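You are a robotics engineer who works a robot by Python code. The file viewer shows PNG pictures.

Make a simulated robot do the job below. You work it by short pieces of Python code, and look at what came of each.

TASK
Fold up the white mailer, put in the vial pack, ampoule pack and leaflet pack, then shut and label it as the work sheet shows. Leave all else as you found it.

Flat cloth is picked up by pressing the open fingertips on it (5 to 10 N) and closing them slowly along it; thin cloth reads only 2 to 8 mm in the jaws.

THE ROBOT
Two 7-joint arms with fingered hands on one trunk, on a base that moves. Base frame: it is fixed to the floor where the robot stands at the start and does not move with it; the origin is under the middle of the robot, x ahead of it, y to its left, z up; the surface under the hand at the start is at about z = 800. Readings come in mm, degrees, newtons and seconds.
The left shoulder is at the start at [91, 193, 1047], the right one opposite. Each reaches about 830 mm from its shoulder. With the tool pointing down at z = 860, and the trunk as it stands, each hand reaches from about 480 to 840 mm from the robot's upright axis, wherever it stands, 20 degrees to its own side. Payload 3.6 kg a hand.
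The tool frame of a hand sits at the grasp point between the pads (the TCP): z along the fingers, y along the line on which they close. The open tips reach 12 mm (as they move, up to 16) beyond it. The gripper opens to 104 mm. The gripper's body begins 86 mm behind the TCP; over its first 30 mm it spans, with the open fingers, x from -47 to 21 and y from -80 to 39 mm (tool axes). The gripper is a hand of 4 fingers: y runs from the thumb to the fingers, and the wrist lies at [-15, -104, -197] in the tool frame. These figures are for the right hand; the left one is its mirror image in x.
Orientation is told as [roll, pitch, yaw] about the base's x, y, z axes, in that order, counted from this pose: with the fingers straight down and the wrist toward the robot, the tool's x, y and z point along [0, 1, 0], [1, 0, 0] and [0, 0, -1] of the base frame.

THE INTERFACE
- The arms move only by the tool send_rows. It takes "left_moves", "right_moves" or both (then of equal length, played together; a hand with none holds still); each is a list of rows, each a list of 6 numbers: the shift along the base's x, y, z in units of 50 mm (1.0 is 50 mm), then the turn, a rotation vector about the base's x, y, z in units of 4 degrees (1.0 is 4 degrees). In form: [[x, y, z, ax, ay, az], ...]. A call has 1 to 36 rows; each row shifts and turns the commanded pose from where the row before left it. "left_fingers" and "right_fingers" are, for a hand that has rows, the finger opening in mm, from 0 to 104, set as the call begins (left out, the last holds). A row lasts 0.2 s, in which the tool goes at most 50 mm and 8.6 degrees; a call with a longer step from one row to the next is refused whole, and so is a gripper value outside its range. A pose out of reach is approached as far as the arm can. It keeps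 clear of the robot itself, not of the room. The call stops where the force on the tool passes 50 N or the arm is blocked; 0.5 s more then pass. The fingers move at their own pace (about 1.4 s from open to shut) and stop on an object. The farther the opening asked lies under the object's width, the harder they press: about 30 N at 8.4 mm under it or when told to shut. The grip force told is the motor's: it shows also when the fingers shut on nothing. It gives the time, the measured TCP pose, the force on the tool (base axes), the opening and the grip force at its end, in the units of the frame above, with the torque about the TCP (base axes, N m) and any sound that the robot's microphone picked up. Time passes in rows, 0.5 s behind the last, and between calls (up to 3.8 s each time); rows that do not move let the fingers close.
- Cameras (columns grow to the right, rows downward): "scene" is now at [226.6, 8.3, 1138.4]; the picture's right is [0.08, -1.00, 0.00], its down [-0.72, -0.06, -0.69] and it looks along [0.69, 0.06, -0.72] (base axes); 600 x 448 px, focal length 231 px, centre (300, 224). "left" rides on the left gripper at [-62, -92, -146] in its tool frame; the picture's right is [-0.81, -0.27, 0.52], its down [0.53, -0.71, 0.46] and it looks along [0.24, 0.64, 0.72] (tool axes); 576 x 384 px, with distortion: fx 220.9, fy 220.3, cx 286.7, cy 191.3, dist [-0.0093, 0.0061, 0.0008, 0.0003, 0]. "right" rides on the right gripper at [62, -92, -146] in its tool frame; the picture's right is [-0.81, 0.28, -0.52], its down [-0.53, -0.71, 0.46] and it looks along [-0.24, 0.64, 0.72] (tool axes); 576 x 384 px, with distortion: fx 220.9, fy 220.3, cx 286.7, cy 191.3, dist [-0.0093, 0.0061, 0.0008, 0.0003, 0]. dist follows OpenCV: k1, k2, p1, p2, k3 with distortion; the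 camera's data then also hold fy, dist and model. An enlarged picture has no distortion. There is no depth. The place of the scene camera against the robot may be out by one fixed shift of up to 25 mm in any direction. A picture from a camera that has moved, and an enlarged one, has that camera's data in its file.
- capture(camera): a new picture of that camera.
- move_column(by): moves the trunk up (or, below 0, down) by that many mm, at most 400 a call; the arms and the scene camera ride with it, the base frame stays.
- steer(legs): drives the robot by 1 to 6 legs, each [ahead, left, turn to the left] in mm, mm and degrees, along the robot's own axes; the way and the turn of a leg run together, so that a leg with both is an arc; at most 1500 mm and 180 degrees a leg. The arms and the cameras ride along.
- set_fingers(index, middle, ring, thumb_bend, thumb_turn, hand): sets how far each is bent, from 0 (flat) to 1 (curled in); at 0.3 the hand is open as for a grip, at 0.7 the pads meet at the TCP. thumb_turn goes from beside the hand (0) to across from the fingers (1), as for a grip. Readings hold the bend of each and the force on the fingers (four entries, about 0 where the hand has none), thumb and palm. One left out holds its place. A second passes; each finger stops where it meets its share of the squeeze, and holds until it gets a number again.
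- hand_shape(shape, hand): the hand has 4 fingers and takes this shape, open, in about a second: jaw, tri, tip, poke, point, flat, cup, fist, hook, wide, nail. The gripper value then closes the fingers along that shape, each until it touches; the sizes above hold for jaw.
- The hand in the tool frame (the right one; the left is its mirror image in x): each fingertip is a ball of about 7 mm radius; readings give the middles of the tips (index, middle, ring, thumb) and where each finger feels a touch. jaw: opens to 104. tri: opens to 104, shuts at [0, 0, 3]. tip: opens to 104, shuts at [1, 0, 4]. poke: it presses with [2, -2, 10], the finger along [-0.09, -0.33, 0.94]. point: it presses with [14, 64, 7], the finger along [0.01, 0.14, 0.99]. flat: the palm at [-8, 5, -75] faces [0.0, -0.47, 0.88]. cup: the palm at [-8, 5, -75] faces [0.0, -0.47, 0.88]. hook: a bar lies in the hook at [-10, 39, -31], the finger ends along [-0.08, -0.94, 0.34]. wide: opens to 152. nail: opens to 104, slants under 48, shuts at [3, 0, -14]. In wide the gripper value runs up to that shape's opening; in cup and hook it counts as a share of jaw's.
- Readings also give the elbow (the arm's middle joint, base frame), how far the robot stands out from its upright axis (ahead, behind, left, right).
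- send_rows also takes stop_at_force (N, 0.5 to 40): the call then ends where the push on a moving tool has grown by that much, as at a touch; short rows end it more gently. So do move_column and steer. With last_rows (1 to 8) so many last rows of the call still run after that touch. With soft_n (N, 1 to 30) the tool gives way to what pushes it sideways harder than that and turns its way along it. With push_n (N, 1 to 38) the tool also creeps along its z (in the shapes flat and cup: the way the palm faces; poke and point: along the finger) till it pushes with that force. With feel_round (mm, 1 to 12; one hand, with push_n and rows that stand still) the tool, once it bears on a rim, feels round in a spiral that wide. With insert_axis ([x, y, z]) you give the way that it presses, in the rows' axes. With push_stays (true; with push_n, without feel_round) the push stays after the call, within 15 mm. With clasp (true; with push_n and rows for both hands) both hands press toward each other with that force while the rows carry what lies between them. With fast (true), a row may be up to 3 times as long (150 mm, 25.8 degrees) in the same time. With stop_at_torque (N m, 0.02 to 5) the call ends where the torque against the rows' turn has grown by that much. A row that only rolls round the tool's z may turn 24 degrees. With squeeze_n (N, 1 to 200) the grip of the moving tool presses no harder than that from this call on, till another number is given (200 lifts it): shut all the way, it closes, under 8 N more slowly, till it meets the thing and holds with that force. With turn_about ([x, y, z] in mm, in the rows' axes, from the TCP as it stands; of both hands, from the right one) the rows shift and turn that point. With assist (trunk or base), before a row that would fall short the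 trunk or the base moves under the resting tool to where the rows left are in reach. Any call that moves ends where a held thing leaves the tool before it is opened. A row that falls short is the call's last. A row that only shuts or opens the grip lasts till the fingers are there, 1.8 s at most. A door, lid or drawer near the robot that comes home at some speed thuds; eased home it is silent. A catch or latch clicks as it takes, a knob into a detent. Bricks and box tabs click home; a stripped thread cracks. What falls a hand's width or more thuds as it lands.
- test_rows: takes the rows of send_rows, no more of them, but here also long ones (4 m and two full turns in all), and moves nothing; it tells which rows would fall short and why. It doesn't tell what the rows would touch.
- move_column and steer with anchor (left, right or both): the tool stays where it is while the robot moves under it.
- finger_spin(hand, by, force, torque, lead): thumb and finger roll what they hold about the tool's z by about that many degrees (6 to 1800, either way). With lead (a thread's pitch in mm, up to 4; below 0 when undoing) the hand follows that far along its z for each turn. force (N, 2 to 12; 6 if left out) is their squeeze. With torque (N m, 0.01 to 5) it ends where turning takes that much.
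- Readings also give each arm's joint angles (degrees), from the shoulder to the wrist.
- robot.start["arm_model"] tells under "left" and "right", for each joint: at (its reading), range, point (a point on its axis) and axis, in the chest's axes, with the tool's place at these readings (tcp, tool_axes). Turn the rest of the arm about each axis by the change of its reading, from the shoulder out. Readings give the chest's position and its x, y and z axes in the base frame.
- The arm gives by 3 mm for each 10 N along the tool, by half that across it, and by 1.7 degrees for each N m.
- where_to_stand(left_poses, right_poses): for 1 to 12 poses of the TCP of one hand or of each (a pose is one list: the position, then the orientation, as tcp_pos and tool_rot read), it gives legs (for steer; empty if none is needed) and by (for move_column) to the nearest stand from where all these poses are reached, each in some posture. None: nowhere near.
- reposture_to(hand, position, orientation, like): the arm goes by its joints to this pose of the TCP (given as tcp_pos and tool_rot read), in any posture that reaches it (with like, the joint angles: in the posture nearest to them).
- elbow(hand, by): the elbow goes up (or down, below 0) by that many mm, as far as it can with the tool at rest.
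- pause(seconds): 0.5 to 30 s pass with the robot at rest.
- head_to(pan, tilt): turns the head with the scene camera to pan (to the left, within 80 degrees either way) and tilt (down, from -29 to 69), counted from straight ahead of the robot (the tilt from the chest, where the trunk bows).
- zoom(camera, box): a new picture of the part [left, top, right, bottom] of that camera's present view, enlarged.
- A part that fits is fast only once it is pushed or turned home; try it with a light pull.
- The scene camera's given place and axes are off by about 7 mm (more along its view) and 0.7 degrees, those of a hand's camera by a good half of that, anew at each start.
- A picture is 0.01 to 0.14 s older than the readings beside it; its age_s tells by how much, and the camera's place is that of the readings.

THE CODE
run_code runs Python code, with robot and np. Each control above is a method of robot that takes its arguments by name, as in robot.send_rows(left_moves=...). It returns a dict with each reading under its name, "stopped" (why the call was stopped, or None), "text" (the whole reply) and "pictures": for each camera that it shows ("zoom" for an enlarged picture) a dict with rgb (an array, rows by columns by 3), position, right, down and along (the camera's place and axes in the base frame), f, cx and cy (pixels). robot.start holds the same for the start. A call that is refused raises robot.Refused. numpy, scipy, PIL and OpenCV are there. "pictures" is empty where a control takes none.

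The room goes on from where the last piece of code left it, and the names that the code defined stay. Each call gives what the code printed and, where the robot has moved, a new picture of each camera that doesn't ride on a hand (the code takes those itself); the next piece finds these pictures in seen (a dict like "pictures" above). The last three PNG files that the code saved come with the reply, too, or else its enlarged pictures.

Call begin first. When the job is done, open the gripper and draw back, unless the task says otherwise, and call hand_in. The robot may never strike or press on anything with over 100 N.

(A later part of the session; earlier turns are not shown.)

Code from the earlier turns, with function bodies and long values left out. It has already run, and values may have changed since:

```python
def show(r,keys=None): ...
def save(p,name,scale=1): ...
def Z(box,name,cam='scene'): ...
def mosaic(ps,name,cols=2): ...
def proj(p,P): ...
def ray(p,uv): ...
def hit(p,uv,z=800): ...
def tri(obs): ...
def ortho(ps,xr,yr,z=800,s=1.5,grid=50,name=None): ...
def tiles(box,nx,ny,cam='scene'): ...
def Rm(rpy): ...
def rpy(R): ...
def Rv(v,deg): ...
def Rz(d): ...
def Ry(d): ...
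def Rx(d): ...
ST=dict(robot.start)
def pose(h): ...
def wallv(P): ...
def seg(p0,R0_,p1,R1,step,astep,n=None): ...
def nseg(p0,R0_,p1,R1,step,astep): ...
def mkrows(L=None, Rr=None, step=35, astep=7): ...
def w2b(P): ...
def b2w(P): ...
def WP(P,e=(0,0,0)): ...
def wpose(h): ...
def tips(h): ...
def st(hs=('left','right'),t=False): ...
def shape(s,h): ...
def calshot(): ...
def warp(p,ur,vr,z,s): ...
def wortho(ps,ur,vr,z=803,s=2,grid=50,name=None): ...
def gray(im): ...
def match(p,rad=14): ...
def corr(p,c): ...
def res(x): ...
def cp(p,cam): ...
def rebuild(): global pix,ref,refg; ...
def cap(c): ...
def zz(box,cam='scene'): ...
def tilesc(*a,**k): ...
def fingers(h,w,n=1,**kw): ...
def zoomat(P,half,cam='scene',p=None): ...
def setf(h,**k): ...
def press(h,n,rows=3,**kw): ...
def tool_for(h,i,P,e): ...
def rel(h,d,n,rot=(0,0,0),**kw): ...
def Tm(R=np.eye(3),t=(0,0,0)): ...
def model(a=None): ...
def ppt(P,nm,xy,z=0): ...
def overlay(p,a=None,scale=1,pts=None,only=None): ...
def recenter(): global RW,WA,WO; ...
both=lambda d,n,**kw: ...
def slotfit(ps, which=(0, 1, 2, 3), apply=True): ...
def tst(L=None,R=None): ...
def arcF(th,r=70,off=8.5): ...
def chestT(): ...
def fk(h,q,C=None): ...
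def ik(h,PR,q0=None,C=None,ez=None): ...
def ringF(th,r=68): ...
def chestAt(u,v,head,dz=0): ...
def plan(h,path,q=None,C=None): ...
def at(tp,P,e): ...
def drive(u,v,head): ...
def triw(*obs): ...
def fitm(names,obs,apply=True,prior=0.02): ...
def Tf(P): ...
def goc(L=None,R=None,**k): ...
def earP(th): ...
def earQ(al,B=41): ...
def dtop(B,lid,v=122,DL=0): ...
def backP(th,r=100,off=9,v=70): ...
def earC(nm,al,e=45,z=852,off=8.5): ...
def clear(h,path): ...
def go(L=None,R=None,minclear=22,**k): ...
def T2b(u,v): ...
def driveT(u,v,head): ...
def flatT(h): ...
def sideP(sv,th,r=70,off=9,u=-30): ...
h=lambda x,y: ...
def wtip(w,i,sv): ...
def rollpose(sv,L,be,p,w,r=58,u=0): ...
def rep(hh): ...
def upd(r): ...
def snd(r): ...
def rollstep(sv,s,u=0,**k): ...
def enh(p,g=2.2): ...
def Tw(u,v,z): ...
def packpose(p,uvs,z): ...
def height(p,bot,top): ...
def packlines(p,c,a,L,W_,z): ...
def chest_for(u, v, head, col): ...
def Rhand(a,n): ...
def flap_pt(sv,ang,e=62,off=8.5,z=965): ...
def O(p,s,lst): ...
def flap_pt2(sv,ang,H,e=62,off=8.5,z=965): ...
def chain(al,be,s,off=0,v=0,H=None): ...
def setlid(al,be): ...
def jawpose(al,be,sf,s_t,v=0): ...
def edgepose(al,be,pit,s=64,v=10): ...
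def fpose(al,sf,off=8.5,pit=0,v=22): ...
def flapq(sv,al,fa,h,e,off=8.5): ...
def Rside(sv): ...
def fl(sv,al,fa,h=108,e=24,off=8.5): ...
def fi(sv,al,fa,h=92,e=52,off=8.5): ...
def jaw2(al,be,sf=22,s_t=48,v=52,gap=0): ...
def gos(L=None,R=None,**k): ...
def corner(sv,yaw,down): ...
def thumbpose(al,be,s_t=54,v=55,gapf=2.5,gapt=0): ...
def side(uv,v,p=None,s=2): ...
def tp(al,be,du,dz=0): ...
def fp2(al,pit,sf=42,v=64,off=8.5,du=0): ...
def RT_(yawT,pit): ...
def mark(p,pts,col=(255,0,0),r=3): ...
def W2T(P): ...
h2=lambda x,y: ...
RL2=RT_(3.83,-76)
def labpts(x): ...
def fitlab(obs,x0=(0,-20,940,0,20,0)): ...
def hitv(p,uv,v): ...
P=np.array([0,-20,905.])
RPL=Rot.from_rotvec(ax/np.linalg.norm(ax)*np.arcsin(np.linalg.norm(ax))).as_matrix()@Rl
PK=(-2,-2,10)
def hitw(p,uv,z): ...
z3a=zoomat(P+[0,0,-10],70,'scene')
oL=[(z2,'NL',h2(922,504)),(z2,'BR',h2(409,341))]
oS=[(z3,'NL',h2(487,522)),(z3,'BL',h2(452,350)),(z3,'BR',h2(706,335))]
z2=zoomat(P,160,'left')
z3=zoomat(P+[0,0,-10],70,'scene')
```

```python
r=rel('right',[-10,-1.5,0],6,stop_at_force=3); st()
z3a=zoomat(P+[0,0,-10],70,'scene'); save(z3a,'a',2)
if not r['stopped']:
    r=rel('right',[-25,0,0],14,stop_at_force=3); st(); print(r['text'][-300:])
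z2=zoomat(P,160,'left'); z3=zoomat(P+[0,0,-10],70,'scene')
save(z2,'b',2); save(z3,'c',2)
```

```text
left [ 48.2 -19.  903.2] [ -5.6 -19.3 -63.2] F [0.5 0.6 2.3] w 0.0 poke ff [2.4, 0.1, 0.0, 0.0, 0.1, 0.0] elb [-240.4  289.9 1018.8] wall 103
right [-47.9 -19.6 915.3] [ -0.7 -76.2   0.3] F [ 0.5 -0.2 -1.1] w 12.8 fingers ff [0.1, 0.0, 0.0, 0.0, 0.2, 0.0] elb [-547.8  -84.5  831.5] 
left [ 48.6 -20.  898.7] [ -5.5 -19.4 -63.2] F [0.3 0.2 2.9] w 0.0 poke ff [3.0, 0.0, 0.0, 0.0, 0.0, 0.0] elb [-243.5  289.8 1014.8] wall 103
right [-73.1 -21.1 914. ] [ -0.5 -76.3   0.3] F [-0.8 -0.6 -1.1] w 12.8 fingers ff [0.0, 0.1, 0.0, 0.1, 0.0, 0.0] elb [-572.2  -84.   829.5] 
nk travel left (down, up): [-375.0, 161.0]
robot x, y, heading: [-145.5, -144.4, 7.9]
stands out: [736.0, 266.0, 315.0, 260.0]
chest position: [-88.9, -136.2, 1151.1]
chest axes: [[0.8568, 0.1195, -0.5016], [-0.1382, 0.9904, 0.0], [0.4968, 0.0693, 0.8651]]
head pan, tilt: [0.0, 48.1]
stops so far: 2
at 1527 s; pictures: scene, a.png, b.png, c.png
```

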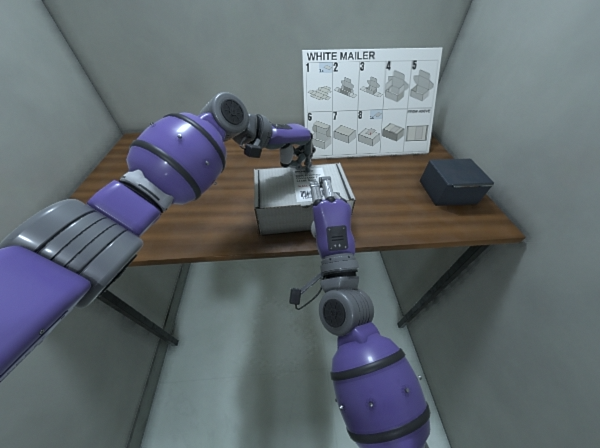

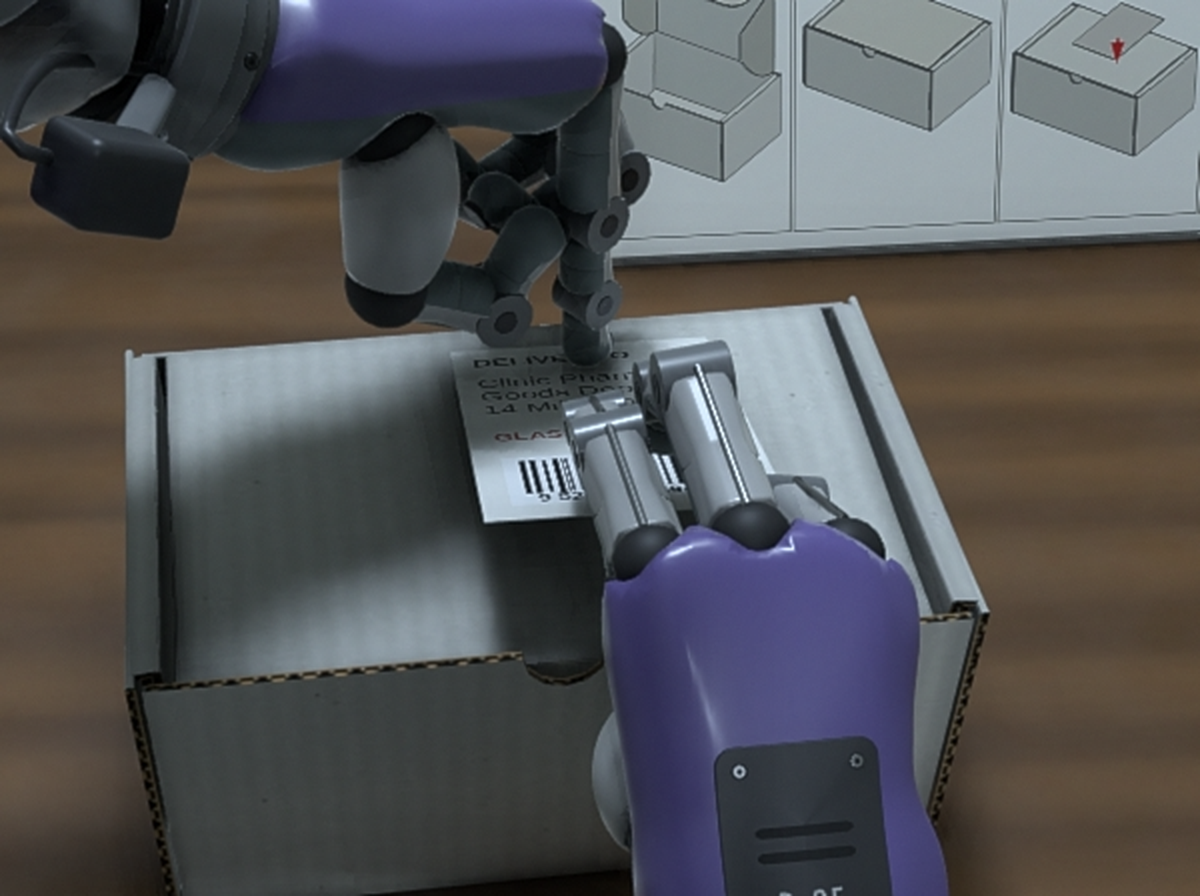

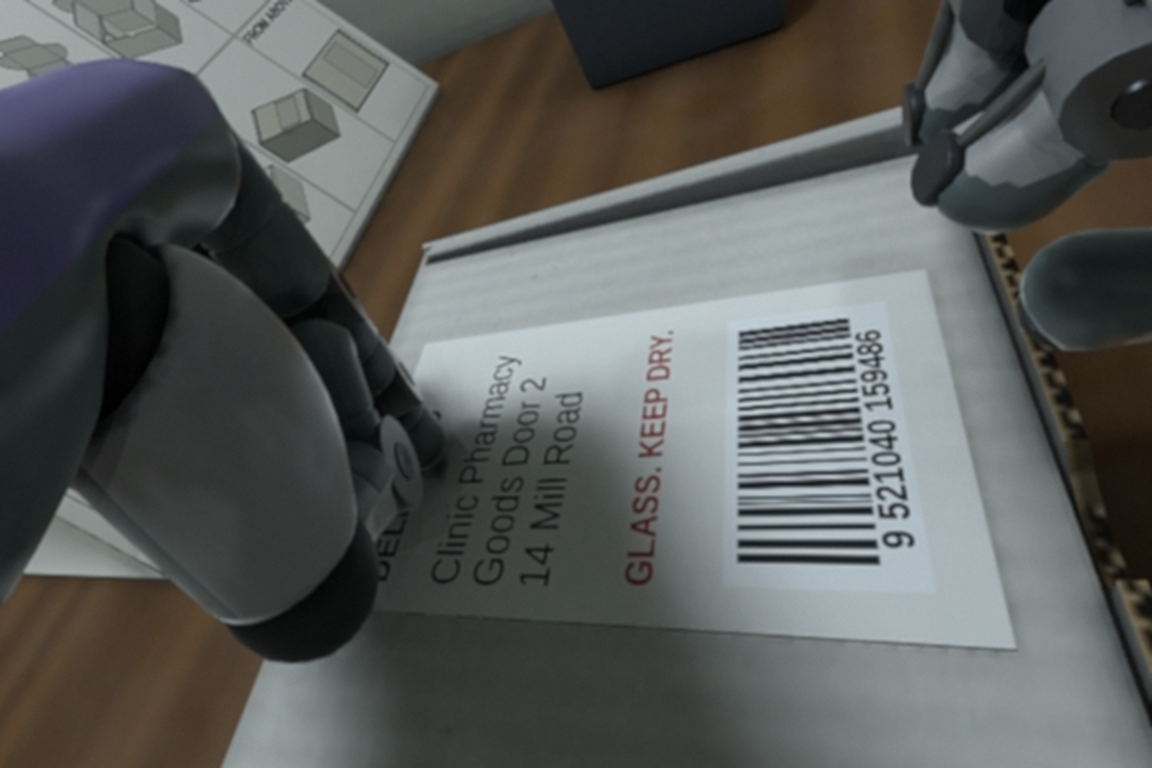

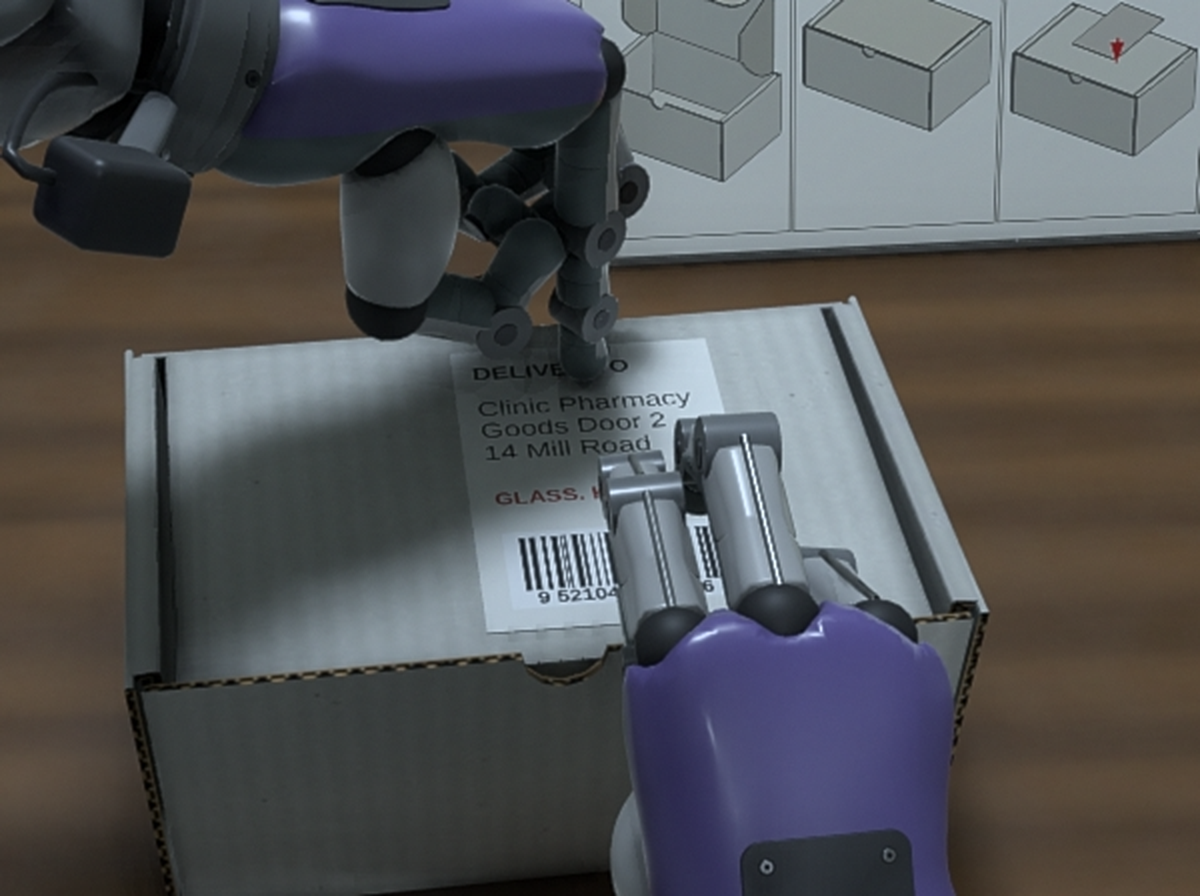

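```python
r=go(R=[(np.array([-100,-40,935.]),RL2),(np.array([-100,-200,950.]),RT_(6,-72))],step=15); st(t=False)
z2=zoomat(P,160,'left'); z3=zoomat(P+[0,0,-10],70,'scene')
save(z2,'b',2); save(z3,'c',2)
```

```text
left [ 48.6 -20.2 898.8] [ -5.5 -19.4 -63.2] F [-0.4 -0.7  3.6] w 0.0 poke ff [3.2, 0.1, 0.0, 0.0, 0.0, 0.0] elb [-243.5  289.8 1014.8] wall 103
right [ -99.5 -200.2  951.5] [ -0.2 -71.9   2.1] F [-0.   0.9 -1.2] w 12.8 fingers ff [0.0, 0.1, 0.0, 0.0, 0.0, 0.0] elb [-602.6 -223.2  854.7]
at 1530 s; pictures: scene, b.png, c.png
```

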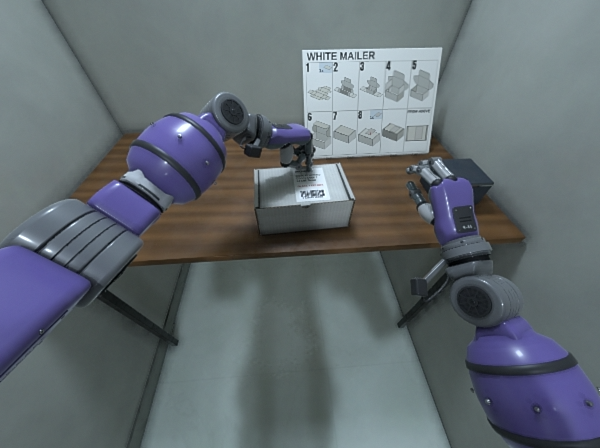

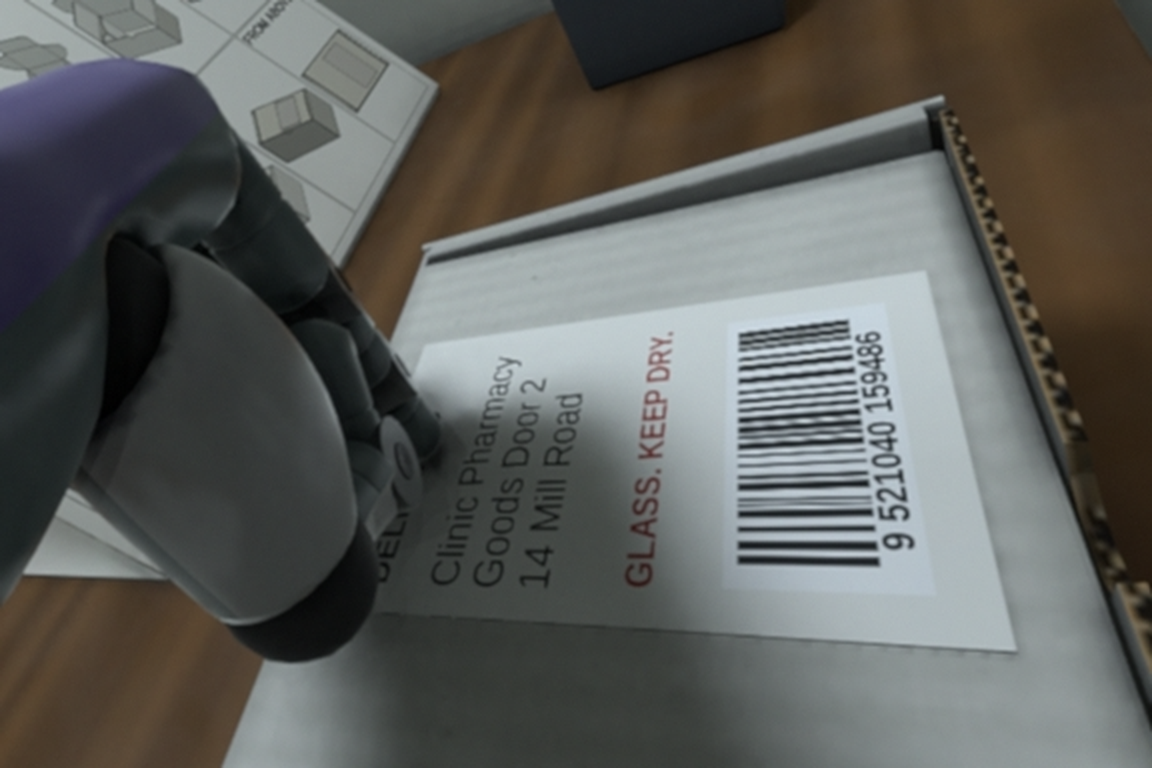

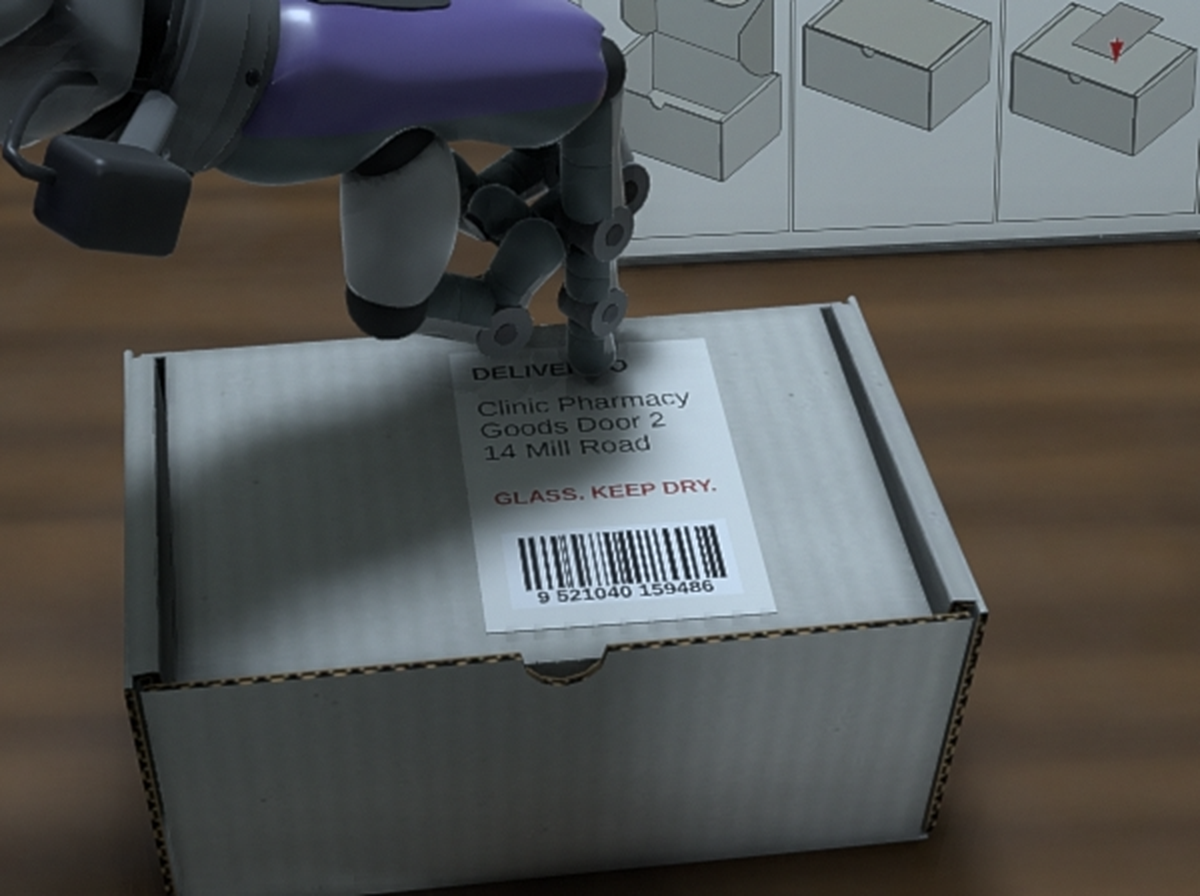

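```python
oL=[(z2,'NL',h2(1017,652)),(z2,'BR',h2(426,345)),(z2,'NR',h2(925,271))]
oS=[(z3,'NL',h2(486,632)),(z3,'BL',h2(450,353)),(z3,'BR',h2(704,338)),(z3,'NR',h2(777,612))]
xa=fitlab(oL+oS,(0,-20,888,0,-3,0))
print('BR',triw((z2,h2(424,245)),(z3,h2(855,297))),'FR',triw((z2,h2(944,98)),(z3,h2(989,611))))
for nm,uv in [('boxBL',(125,352)),('boxBR',(855,297)),('boxFL',(125,689)),('boxFR',(989,611))]: print(nm,hitw(z3,h2(*uv),889))
```

```text
fit [ -0.7 -20.5 887.5   0.6  -2.9  -1.3] res [-0.6 -0.6 -0.4 -0.6  0.1 -0.5 -0.4  0.4 -0.7  0.2 -0.1  0.6 -0.3  0.7]
{'NL': [-56.8, 18.8, 885.0], 'BL': [57.0, 16.3, 890.8], 'BR': [55.4, -59.7, 890.0], 'NR': [-58.5, -57.2, 884.1]}
BR (array([  71.7, -109.5,  889.1]), array([0.5, 0.5])) FR (array([ -70. , -109.5,  888.6]), array([1., 1.]))
boxBL [ 72.5 110.2 889. ]
boxBR [  72.7 -109.8  889. ]
boxFL [-69.6 109.7 889. ]
boxFR [ -69.2 -110.1  889. ]
at 1530 s; pictures: none, as the robot has not moved
```

```python
def lidz(u): return 891-(57-u)*0.053
def dab(u,v,N,rows=8,pre=None):
    p=tips('left')[0]
    rel('left',[0,0,10],2)
    p1=wpose('left')[0]
    tp=np.array(ST['left_fingertips'][0])
    r=go(L=[at(tp,(u,v,max(lidz(u),p[2]-7)+7+9),RPL),at(tp,(u,v,lidz(u)+7+1.0),RPL)],step=12,test=True)
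    out=[]
    for n in (pre or [])+[N]:
        r=press('left',n,rows); out.append((n,tips('left')[0].round(1).tolist(),ST['left_finger forces'][0],ST['left_mean force'],r['stopped']))
        snd(r)
    for o in out: print((u,v),o)
r=press('left',8,8); print(tips('left')[0],ST['left_finger forces'],ST['left_mean force']); snd(r)
dab(0,-20.5,8,pre=[4])
z2=zoomat(P,160,'left'); z3=zoomat(P+[0,0,-10],70,'scene')
save(z2,'b',2); save(z3,'c',2)
```

```text
[ 47.3 -22.4 896.2] [9.4, 0.0, 0.0, 0.0, 0.0, 0.0] [0.88, -0.92, 6.83]
(0, -20.5) (4, [3.6, -23.1, 895.6], 4.6, [-0.86, 0.63, 3.85], None)
(0, -20.5) (8, [3.3, -25.9, 893.6], 8.9, [1.02, -0.56, 7.35], None)
at 1538 s; pictures: scene, b.png, c.png
```

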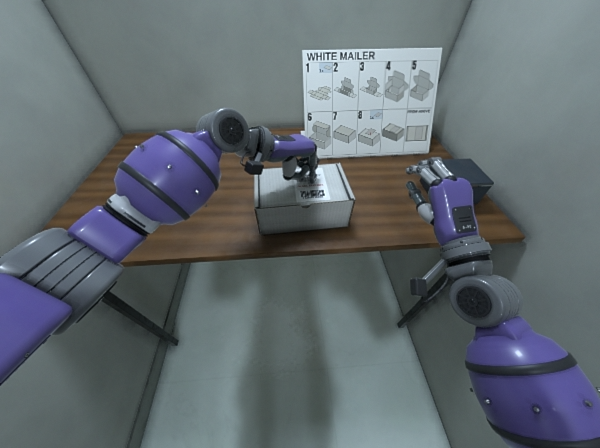

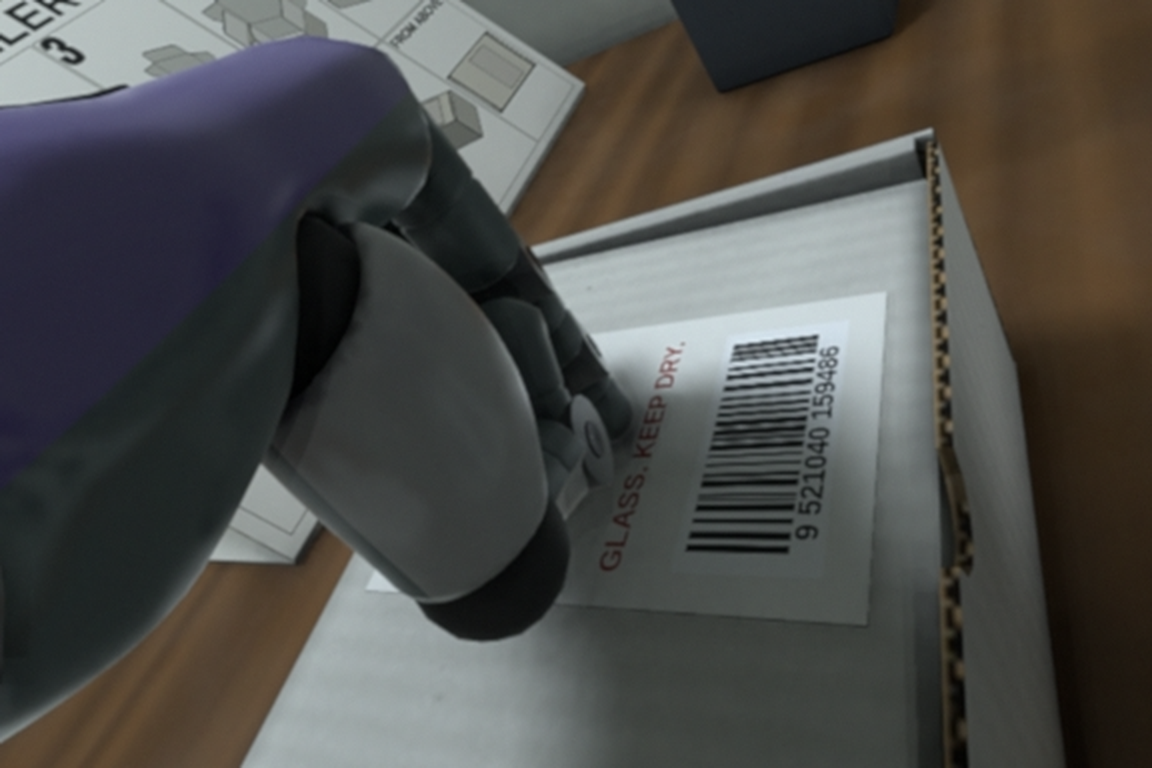

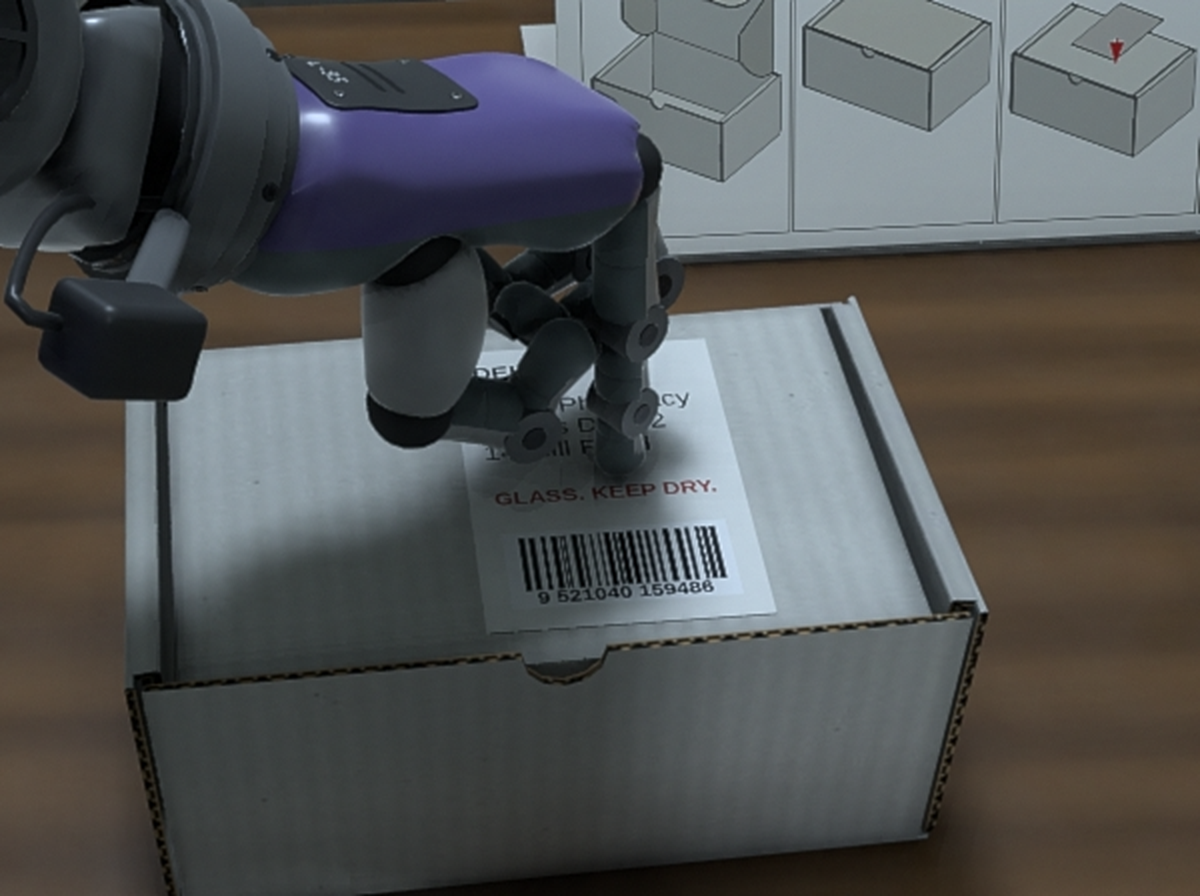

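```python
for (u,v) in [(44,8),(44,-46),(15,-46),(15,8),(-18,8),(-18,-46),(-46,-46),(-46,-19),(-46,8)]:
    dab(u,v,8,rows=8)
    if ST.get('stopped'): break
z3=zoomat(P+[0,0,-10],70,'scene'); save(z3,'c',2)
```

```text
(44, 8) (8, [43.9, 7.0, 896.7], 8.3, [-0.22, -0.33, 6.58], None)
(44, -46) (8, [43.0, -45.8, 895.8], 9.2, [-0.34, 0.15, 6.72], None)
(15, -46) (8, [13.2, -42.3, 894.6], 7.8, [-0.87, 0.79, 6.27], None)
(15, 8) (8, [15.9, 4.6, 895.2], 9.0, [-0.71, -0.06, 5.89], None)
(-18, 8) (8, [-18.0, 9.2, 892.1], 9.0, [-1.33, 0.84, 7.32], None)
(-18, -46) (8, [-16.8, -43.7, 892.3], 8.8, [-0.13, 0.33, 6.46], None)
(-46, -46) (8, [-47.4, -42.9, 889.2], 7.2, [-0.89, -0.11, 5.91], None)
(-46, -19) (8, [-47.6, -21.5, 891.4], 7.8, [-0.99, -0.02, 6.09], None)
(-46, 8) (8, [-46.7, 8.9, 891.6], 9.2, [-0.9, 0.23, 6.34], None)
at 1577 s; pictures: scene, c.png
```

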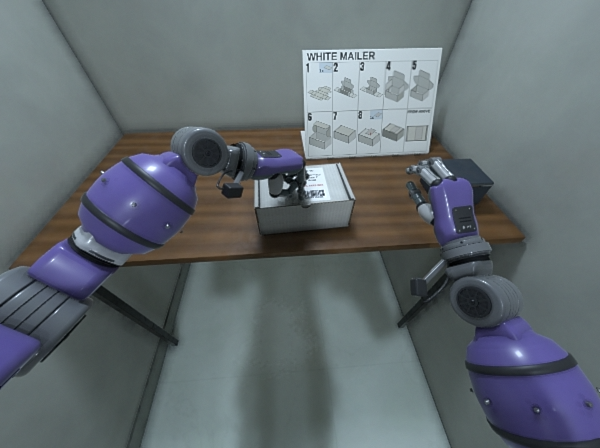

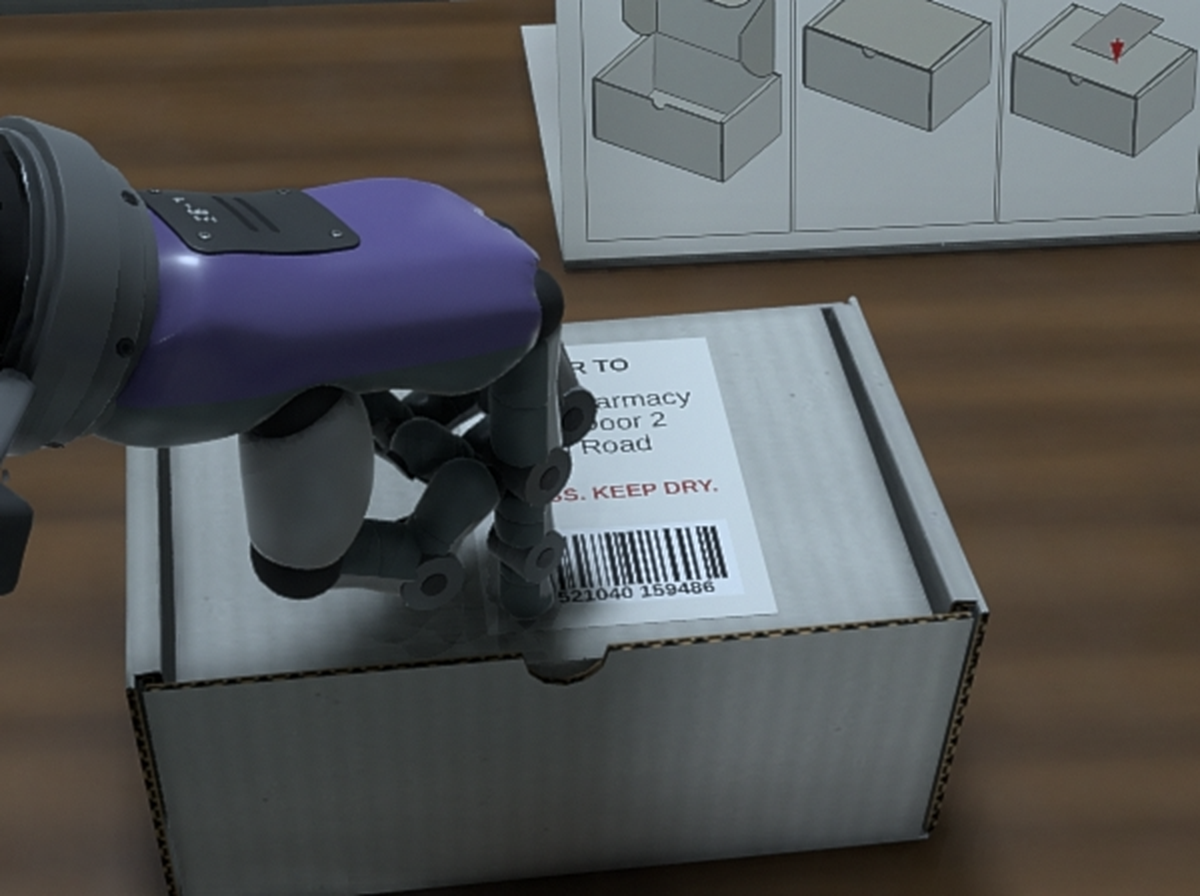

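```python
dab(0,-30,3,rows=6)
zA=zoomat(P+[0,0,-10],70,'scene')
r=rel('left',[0,8,0],8,push_n=3); st(('left',),True); print(ST['left_contact_force'])
rel('left',[0,0,25],4)
zB=zoomat(P+[0,0,-10],70,'scene'); save(zA,'a',2); save(zB,'b',2)
```

```text
(0, -30) (3, [-0.2, -27.5, 893.2], 3.2, [-0.02, 0.21, 1.6], None)
left [  2.2 -16.9 895.8] [ -5.4 -19.3 -62.7] F [ 0.4 -0.5  2.9] w 0.0 poke ff [2.4, 0.1, 0.0, 0.0, 0.1, 0.0] elb [-264.8  319.7  979.4] wall 132
  tips [[0.5, -18.6, 892.7], [5.4, 4.9, 937.6], [17.5, 19.1, 943.9], [-6.6, -3.1, 933.6]] J [84.1, 17.0, -43.1, 73.9, 70.5, -56.2, -23.1]
[0.5, -0.4, 2.9]
at 1584 s; pictures: scene, a.png, b.png
```

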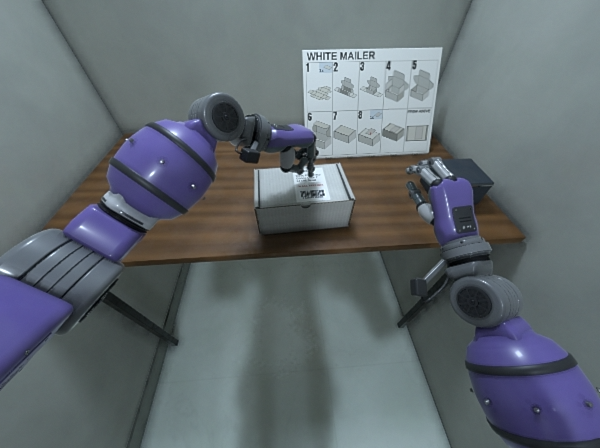

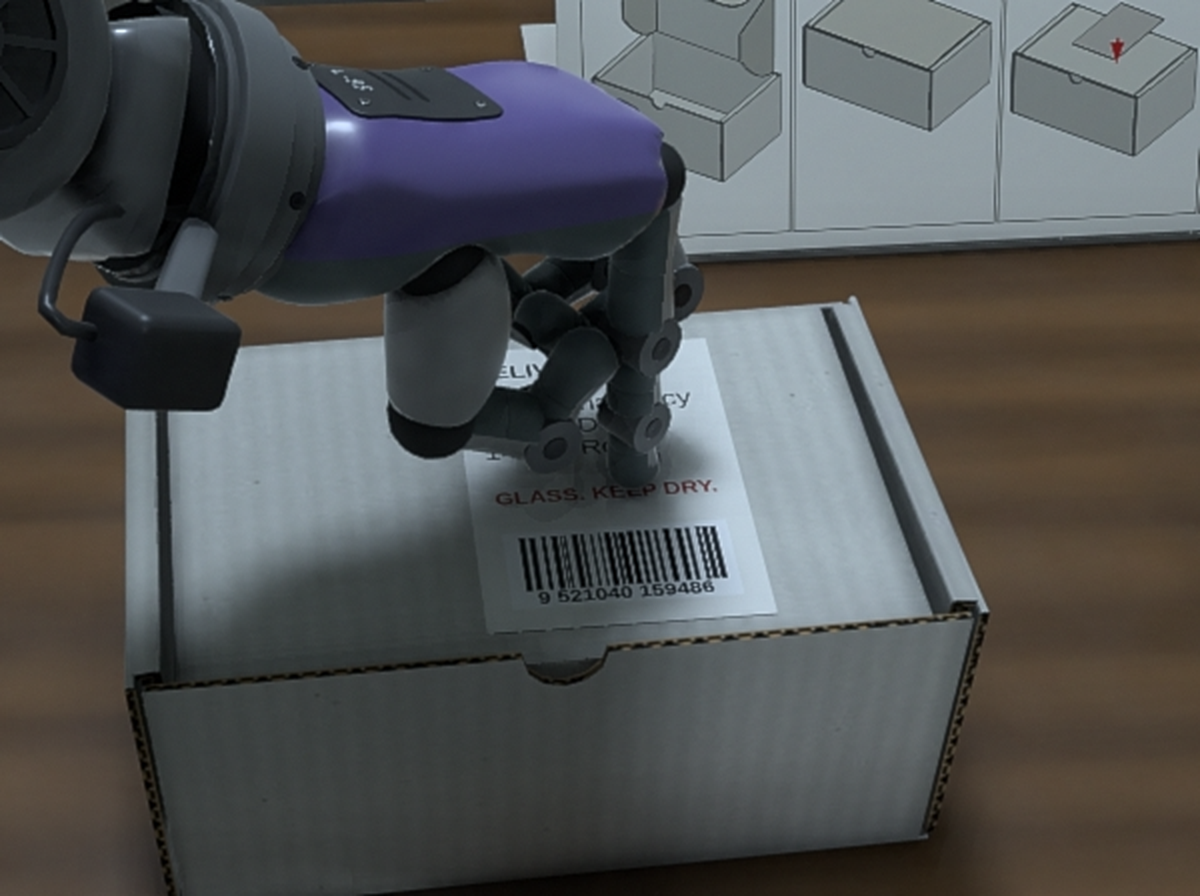

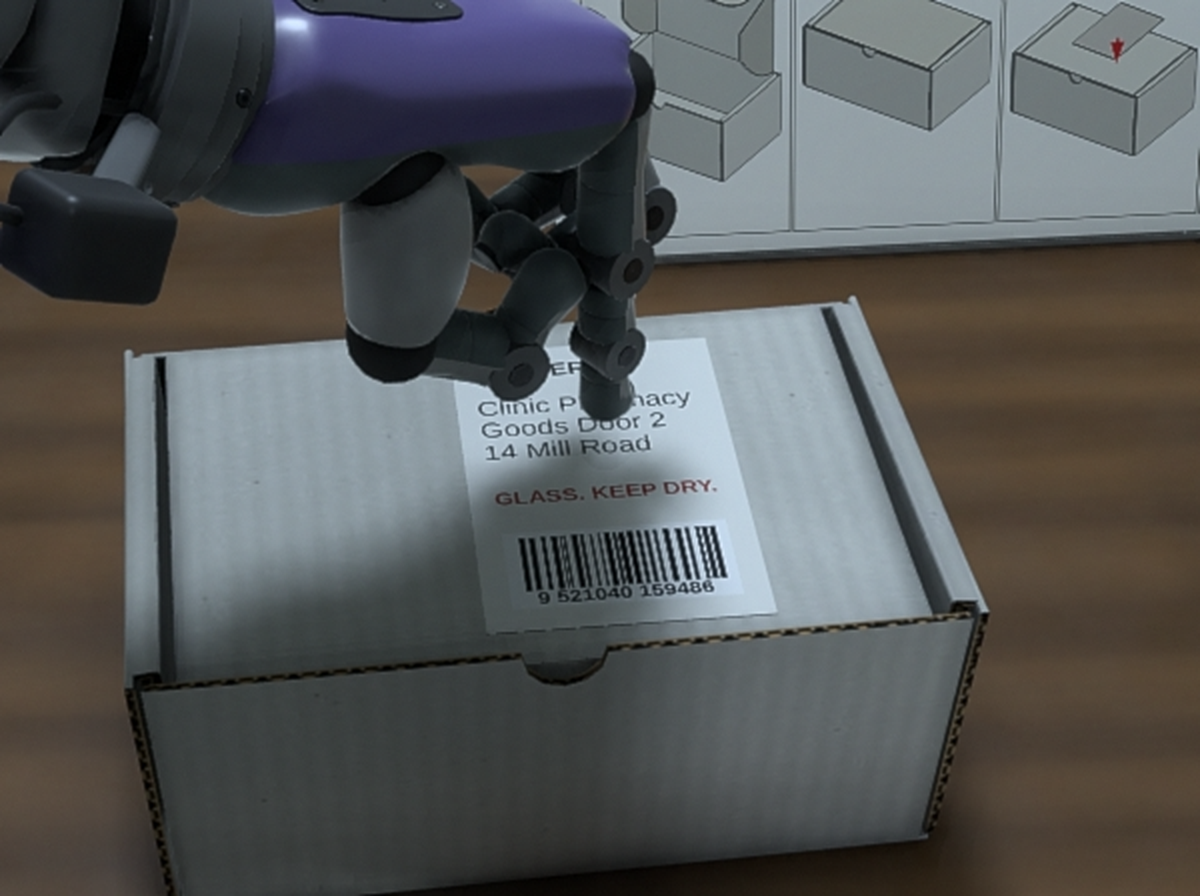

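```python
for (u,v,n) in [(0,-20.5,14),(29,-1.5,14),(29,-39.5,14),(-29,-39.5,12),(-29,-1.5,12)]:
    dab(u,v,n,rows=10)
    if ST.get('stopped'): break
rel('left',[0,0,50],5)
go(L=[at(PK,(-30,90,975),RPL),(np.array([-80,200,975.]),Rm((-25,-5,-42)))],step=20,astep=4); st()
z2=zoomat(P+[0,0,-30],130,'left'); z3=zoomat(P+[0,10,-30],70,'scene'); z1=zoomat(P+[0,0,-30],130,'right')
save(z1,'a',2); save(z2,'b',2); save(z3,'c',2)
```

```text
(0, -20.5) (14, [-0.6, -19.6, 892.8], 14.3, [-1.31, 0.93, 11.76], None)
(29, -1.5) (14, [30.2, -0.8, 896.2], 13.8, [-1.04, 1.03, 12.05], None)
(29, -39.5) (14, [34.2, -44.9, 894.1], 13.9, [-1.07, 0.68, 12.03], None)
(-29, -39.5) (12, [-29.6, -37.7, 891.7], 12.8, [-1.51, 0.28, 10.41], None)
(-29, -1.5) (12, [-28.9, -1.7, 892.4], 12.5, [-1.39, 0.18, 10.26], None)
left [-80.8 200.5 976.4] [-24.7  -5.1 -41.9] F [-0.2 -0.7 -0.6] w 0.0 poke ff [0.2, 0.0, 0.0, 0.1, 0.0, 0.1] elb [-328.1  478.8 1003.3] wall 286
right [ -99.5 -199.3  952. ] [ -0.2 -71.9   2.2] F [ 0.3  0.3 -0.2] w 12.8 fingers ff [0.0, 0.0, 0.0, 0.1, 0.1, 0.0] elb [-603.6 -225.9  855. ]
at 1611 s; pictures: scene, a.png, b.png, c.png
```

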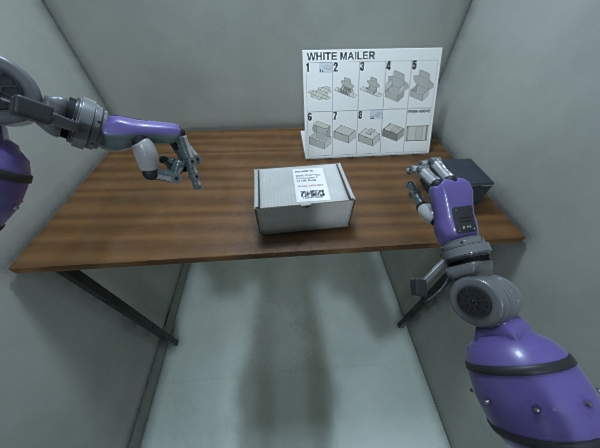

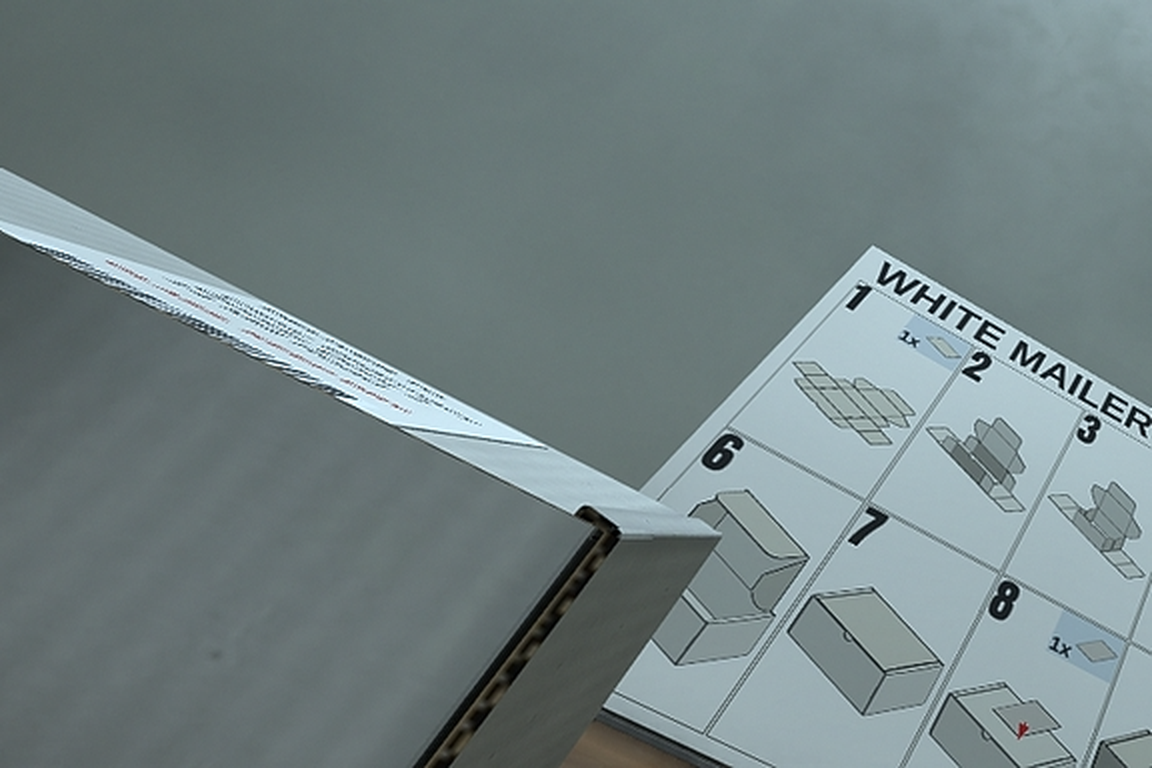

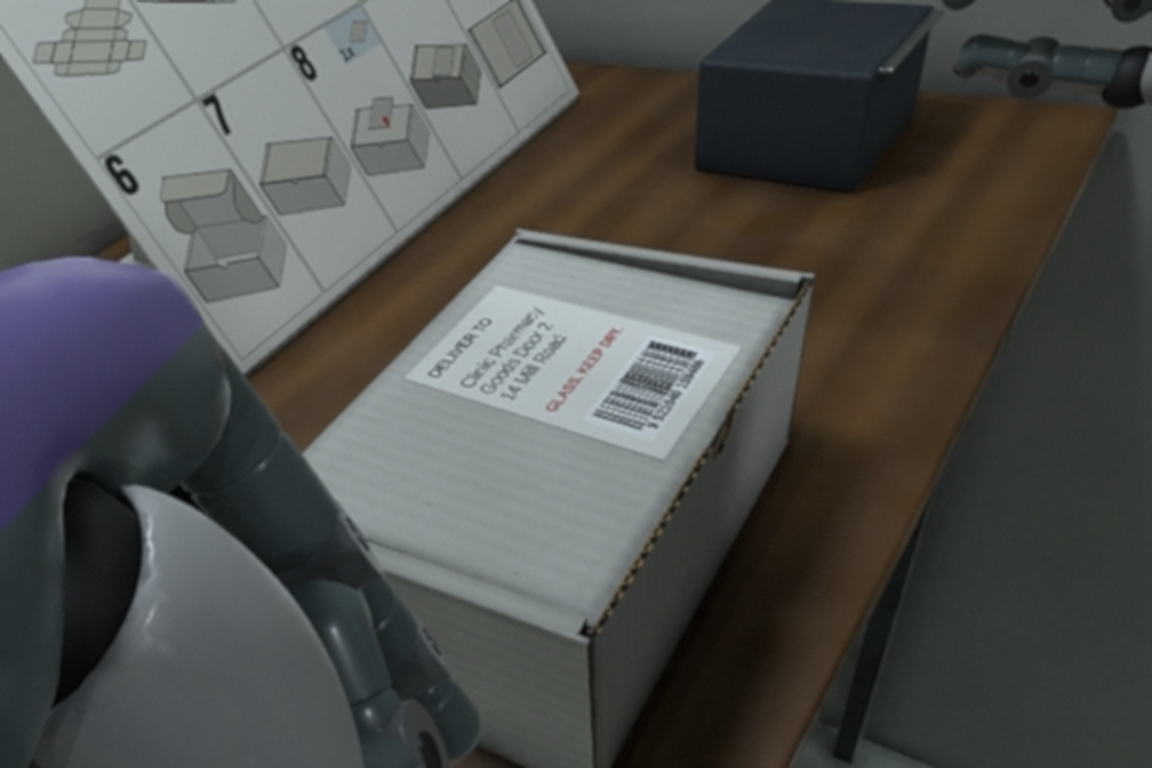

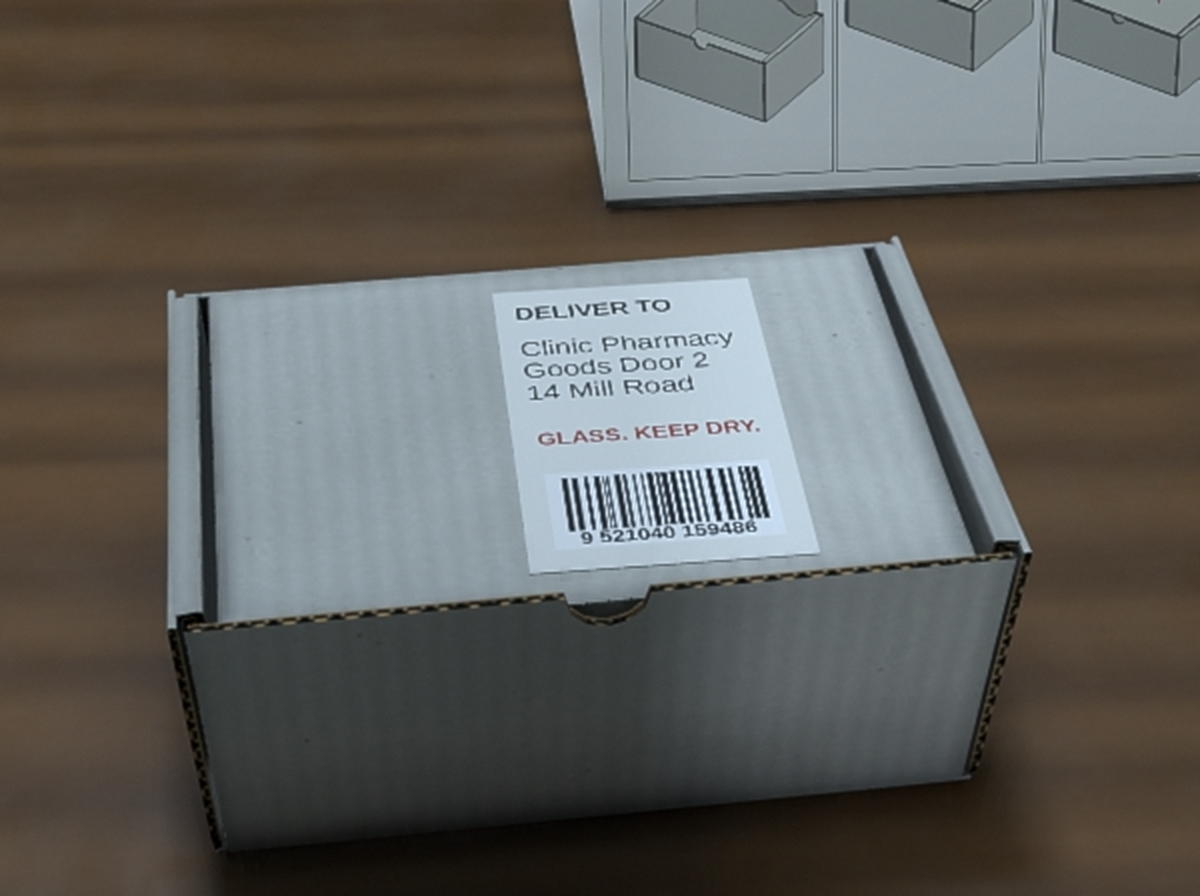

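```python
go(L=(np.array([-130,230,1000.]),Rm((-28,-3,-38))),R=(np.array([-150,-210,975.]),RT_(8,-66)),step=15,astep=4)
shape('jaw','left'); shape('jaw','right')
upd(robot.send_rows(left_moves=[[0]*6],right_moves=[[0]*6],left_fingers=100,right_fingers=100,squeeze_n=200))
upd(robot.pause(seconds=15)); st()
ps=cap('scene'); save(ps,'b',2)
save(robot.start['pictures']['scene'],'a',2)
z3=zoomat(P+[0,10,-30],70,'scene'); save(z3,'c',2)
```

```text
left [-127.7  228.8  998.7] [-28.2  -2.9 -38.6] F [ 0.1  0.2 -0.3] w 96.8 jaw ff [0.1, 0.1, 0.1, 0.0, 0.0, 0.0] elb [-363.5  520.7 1018.6] wall 326
right [-148.2 -208.5  973.8] [ -1.  -66.2   5.2] F [ 0.7 -0.1  0. ] w 96.0 jaw ff [0.0, 0.0, 0.0, 0.1, 0.0, 0.1] elb [-642.1 -223.1  857. ]
at 1630 s; pictures: scene, b.png, a.png, c.png
```

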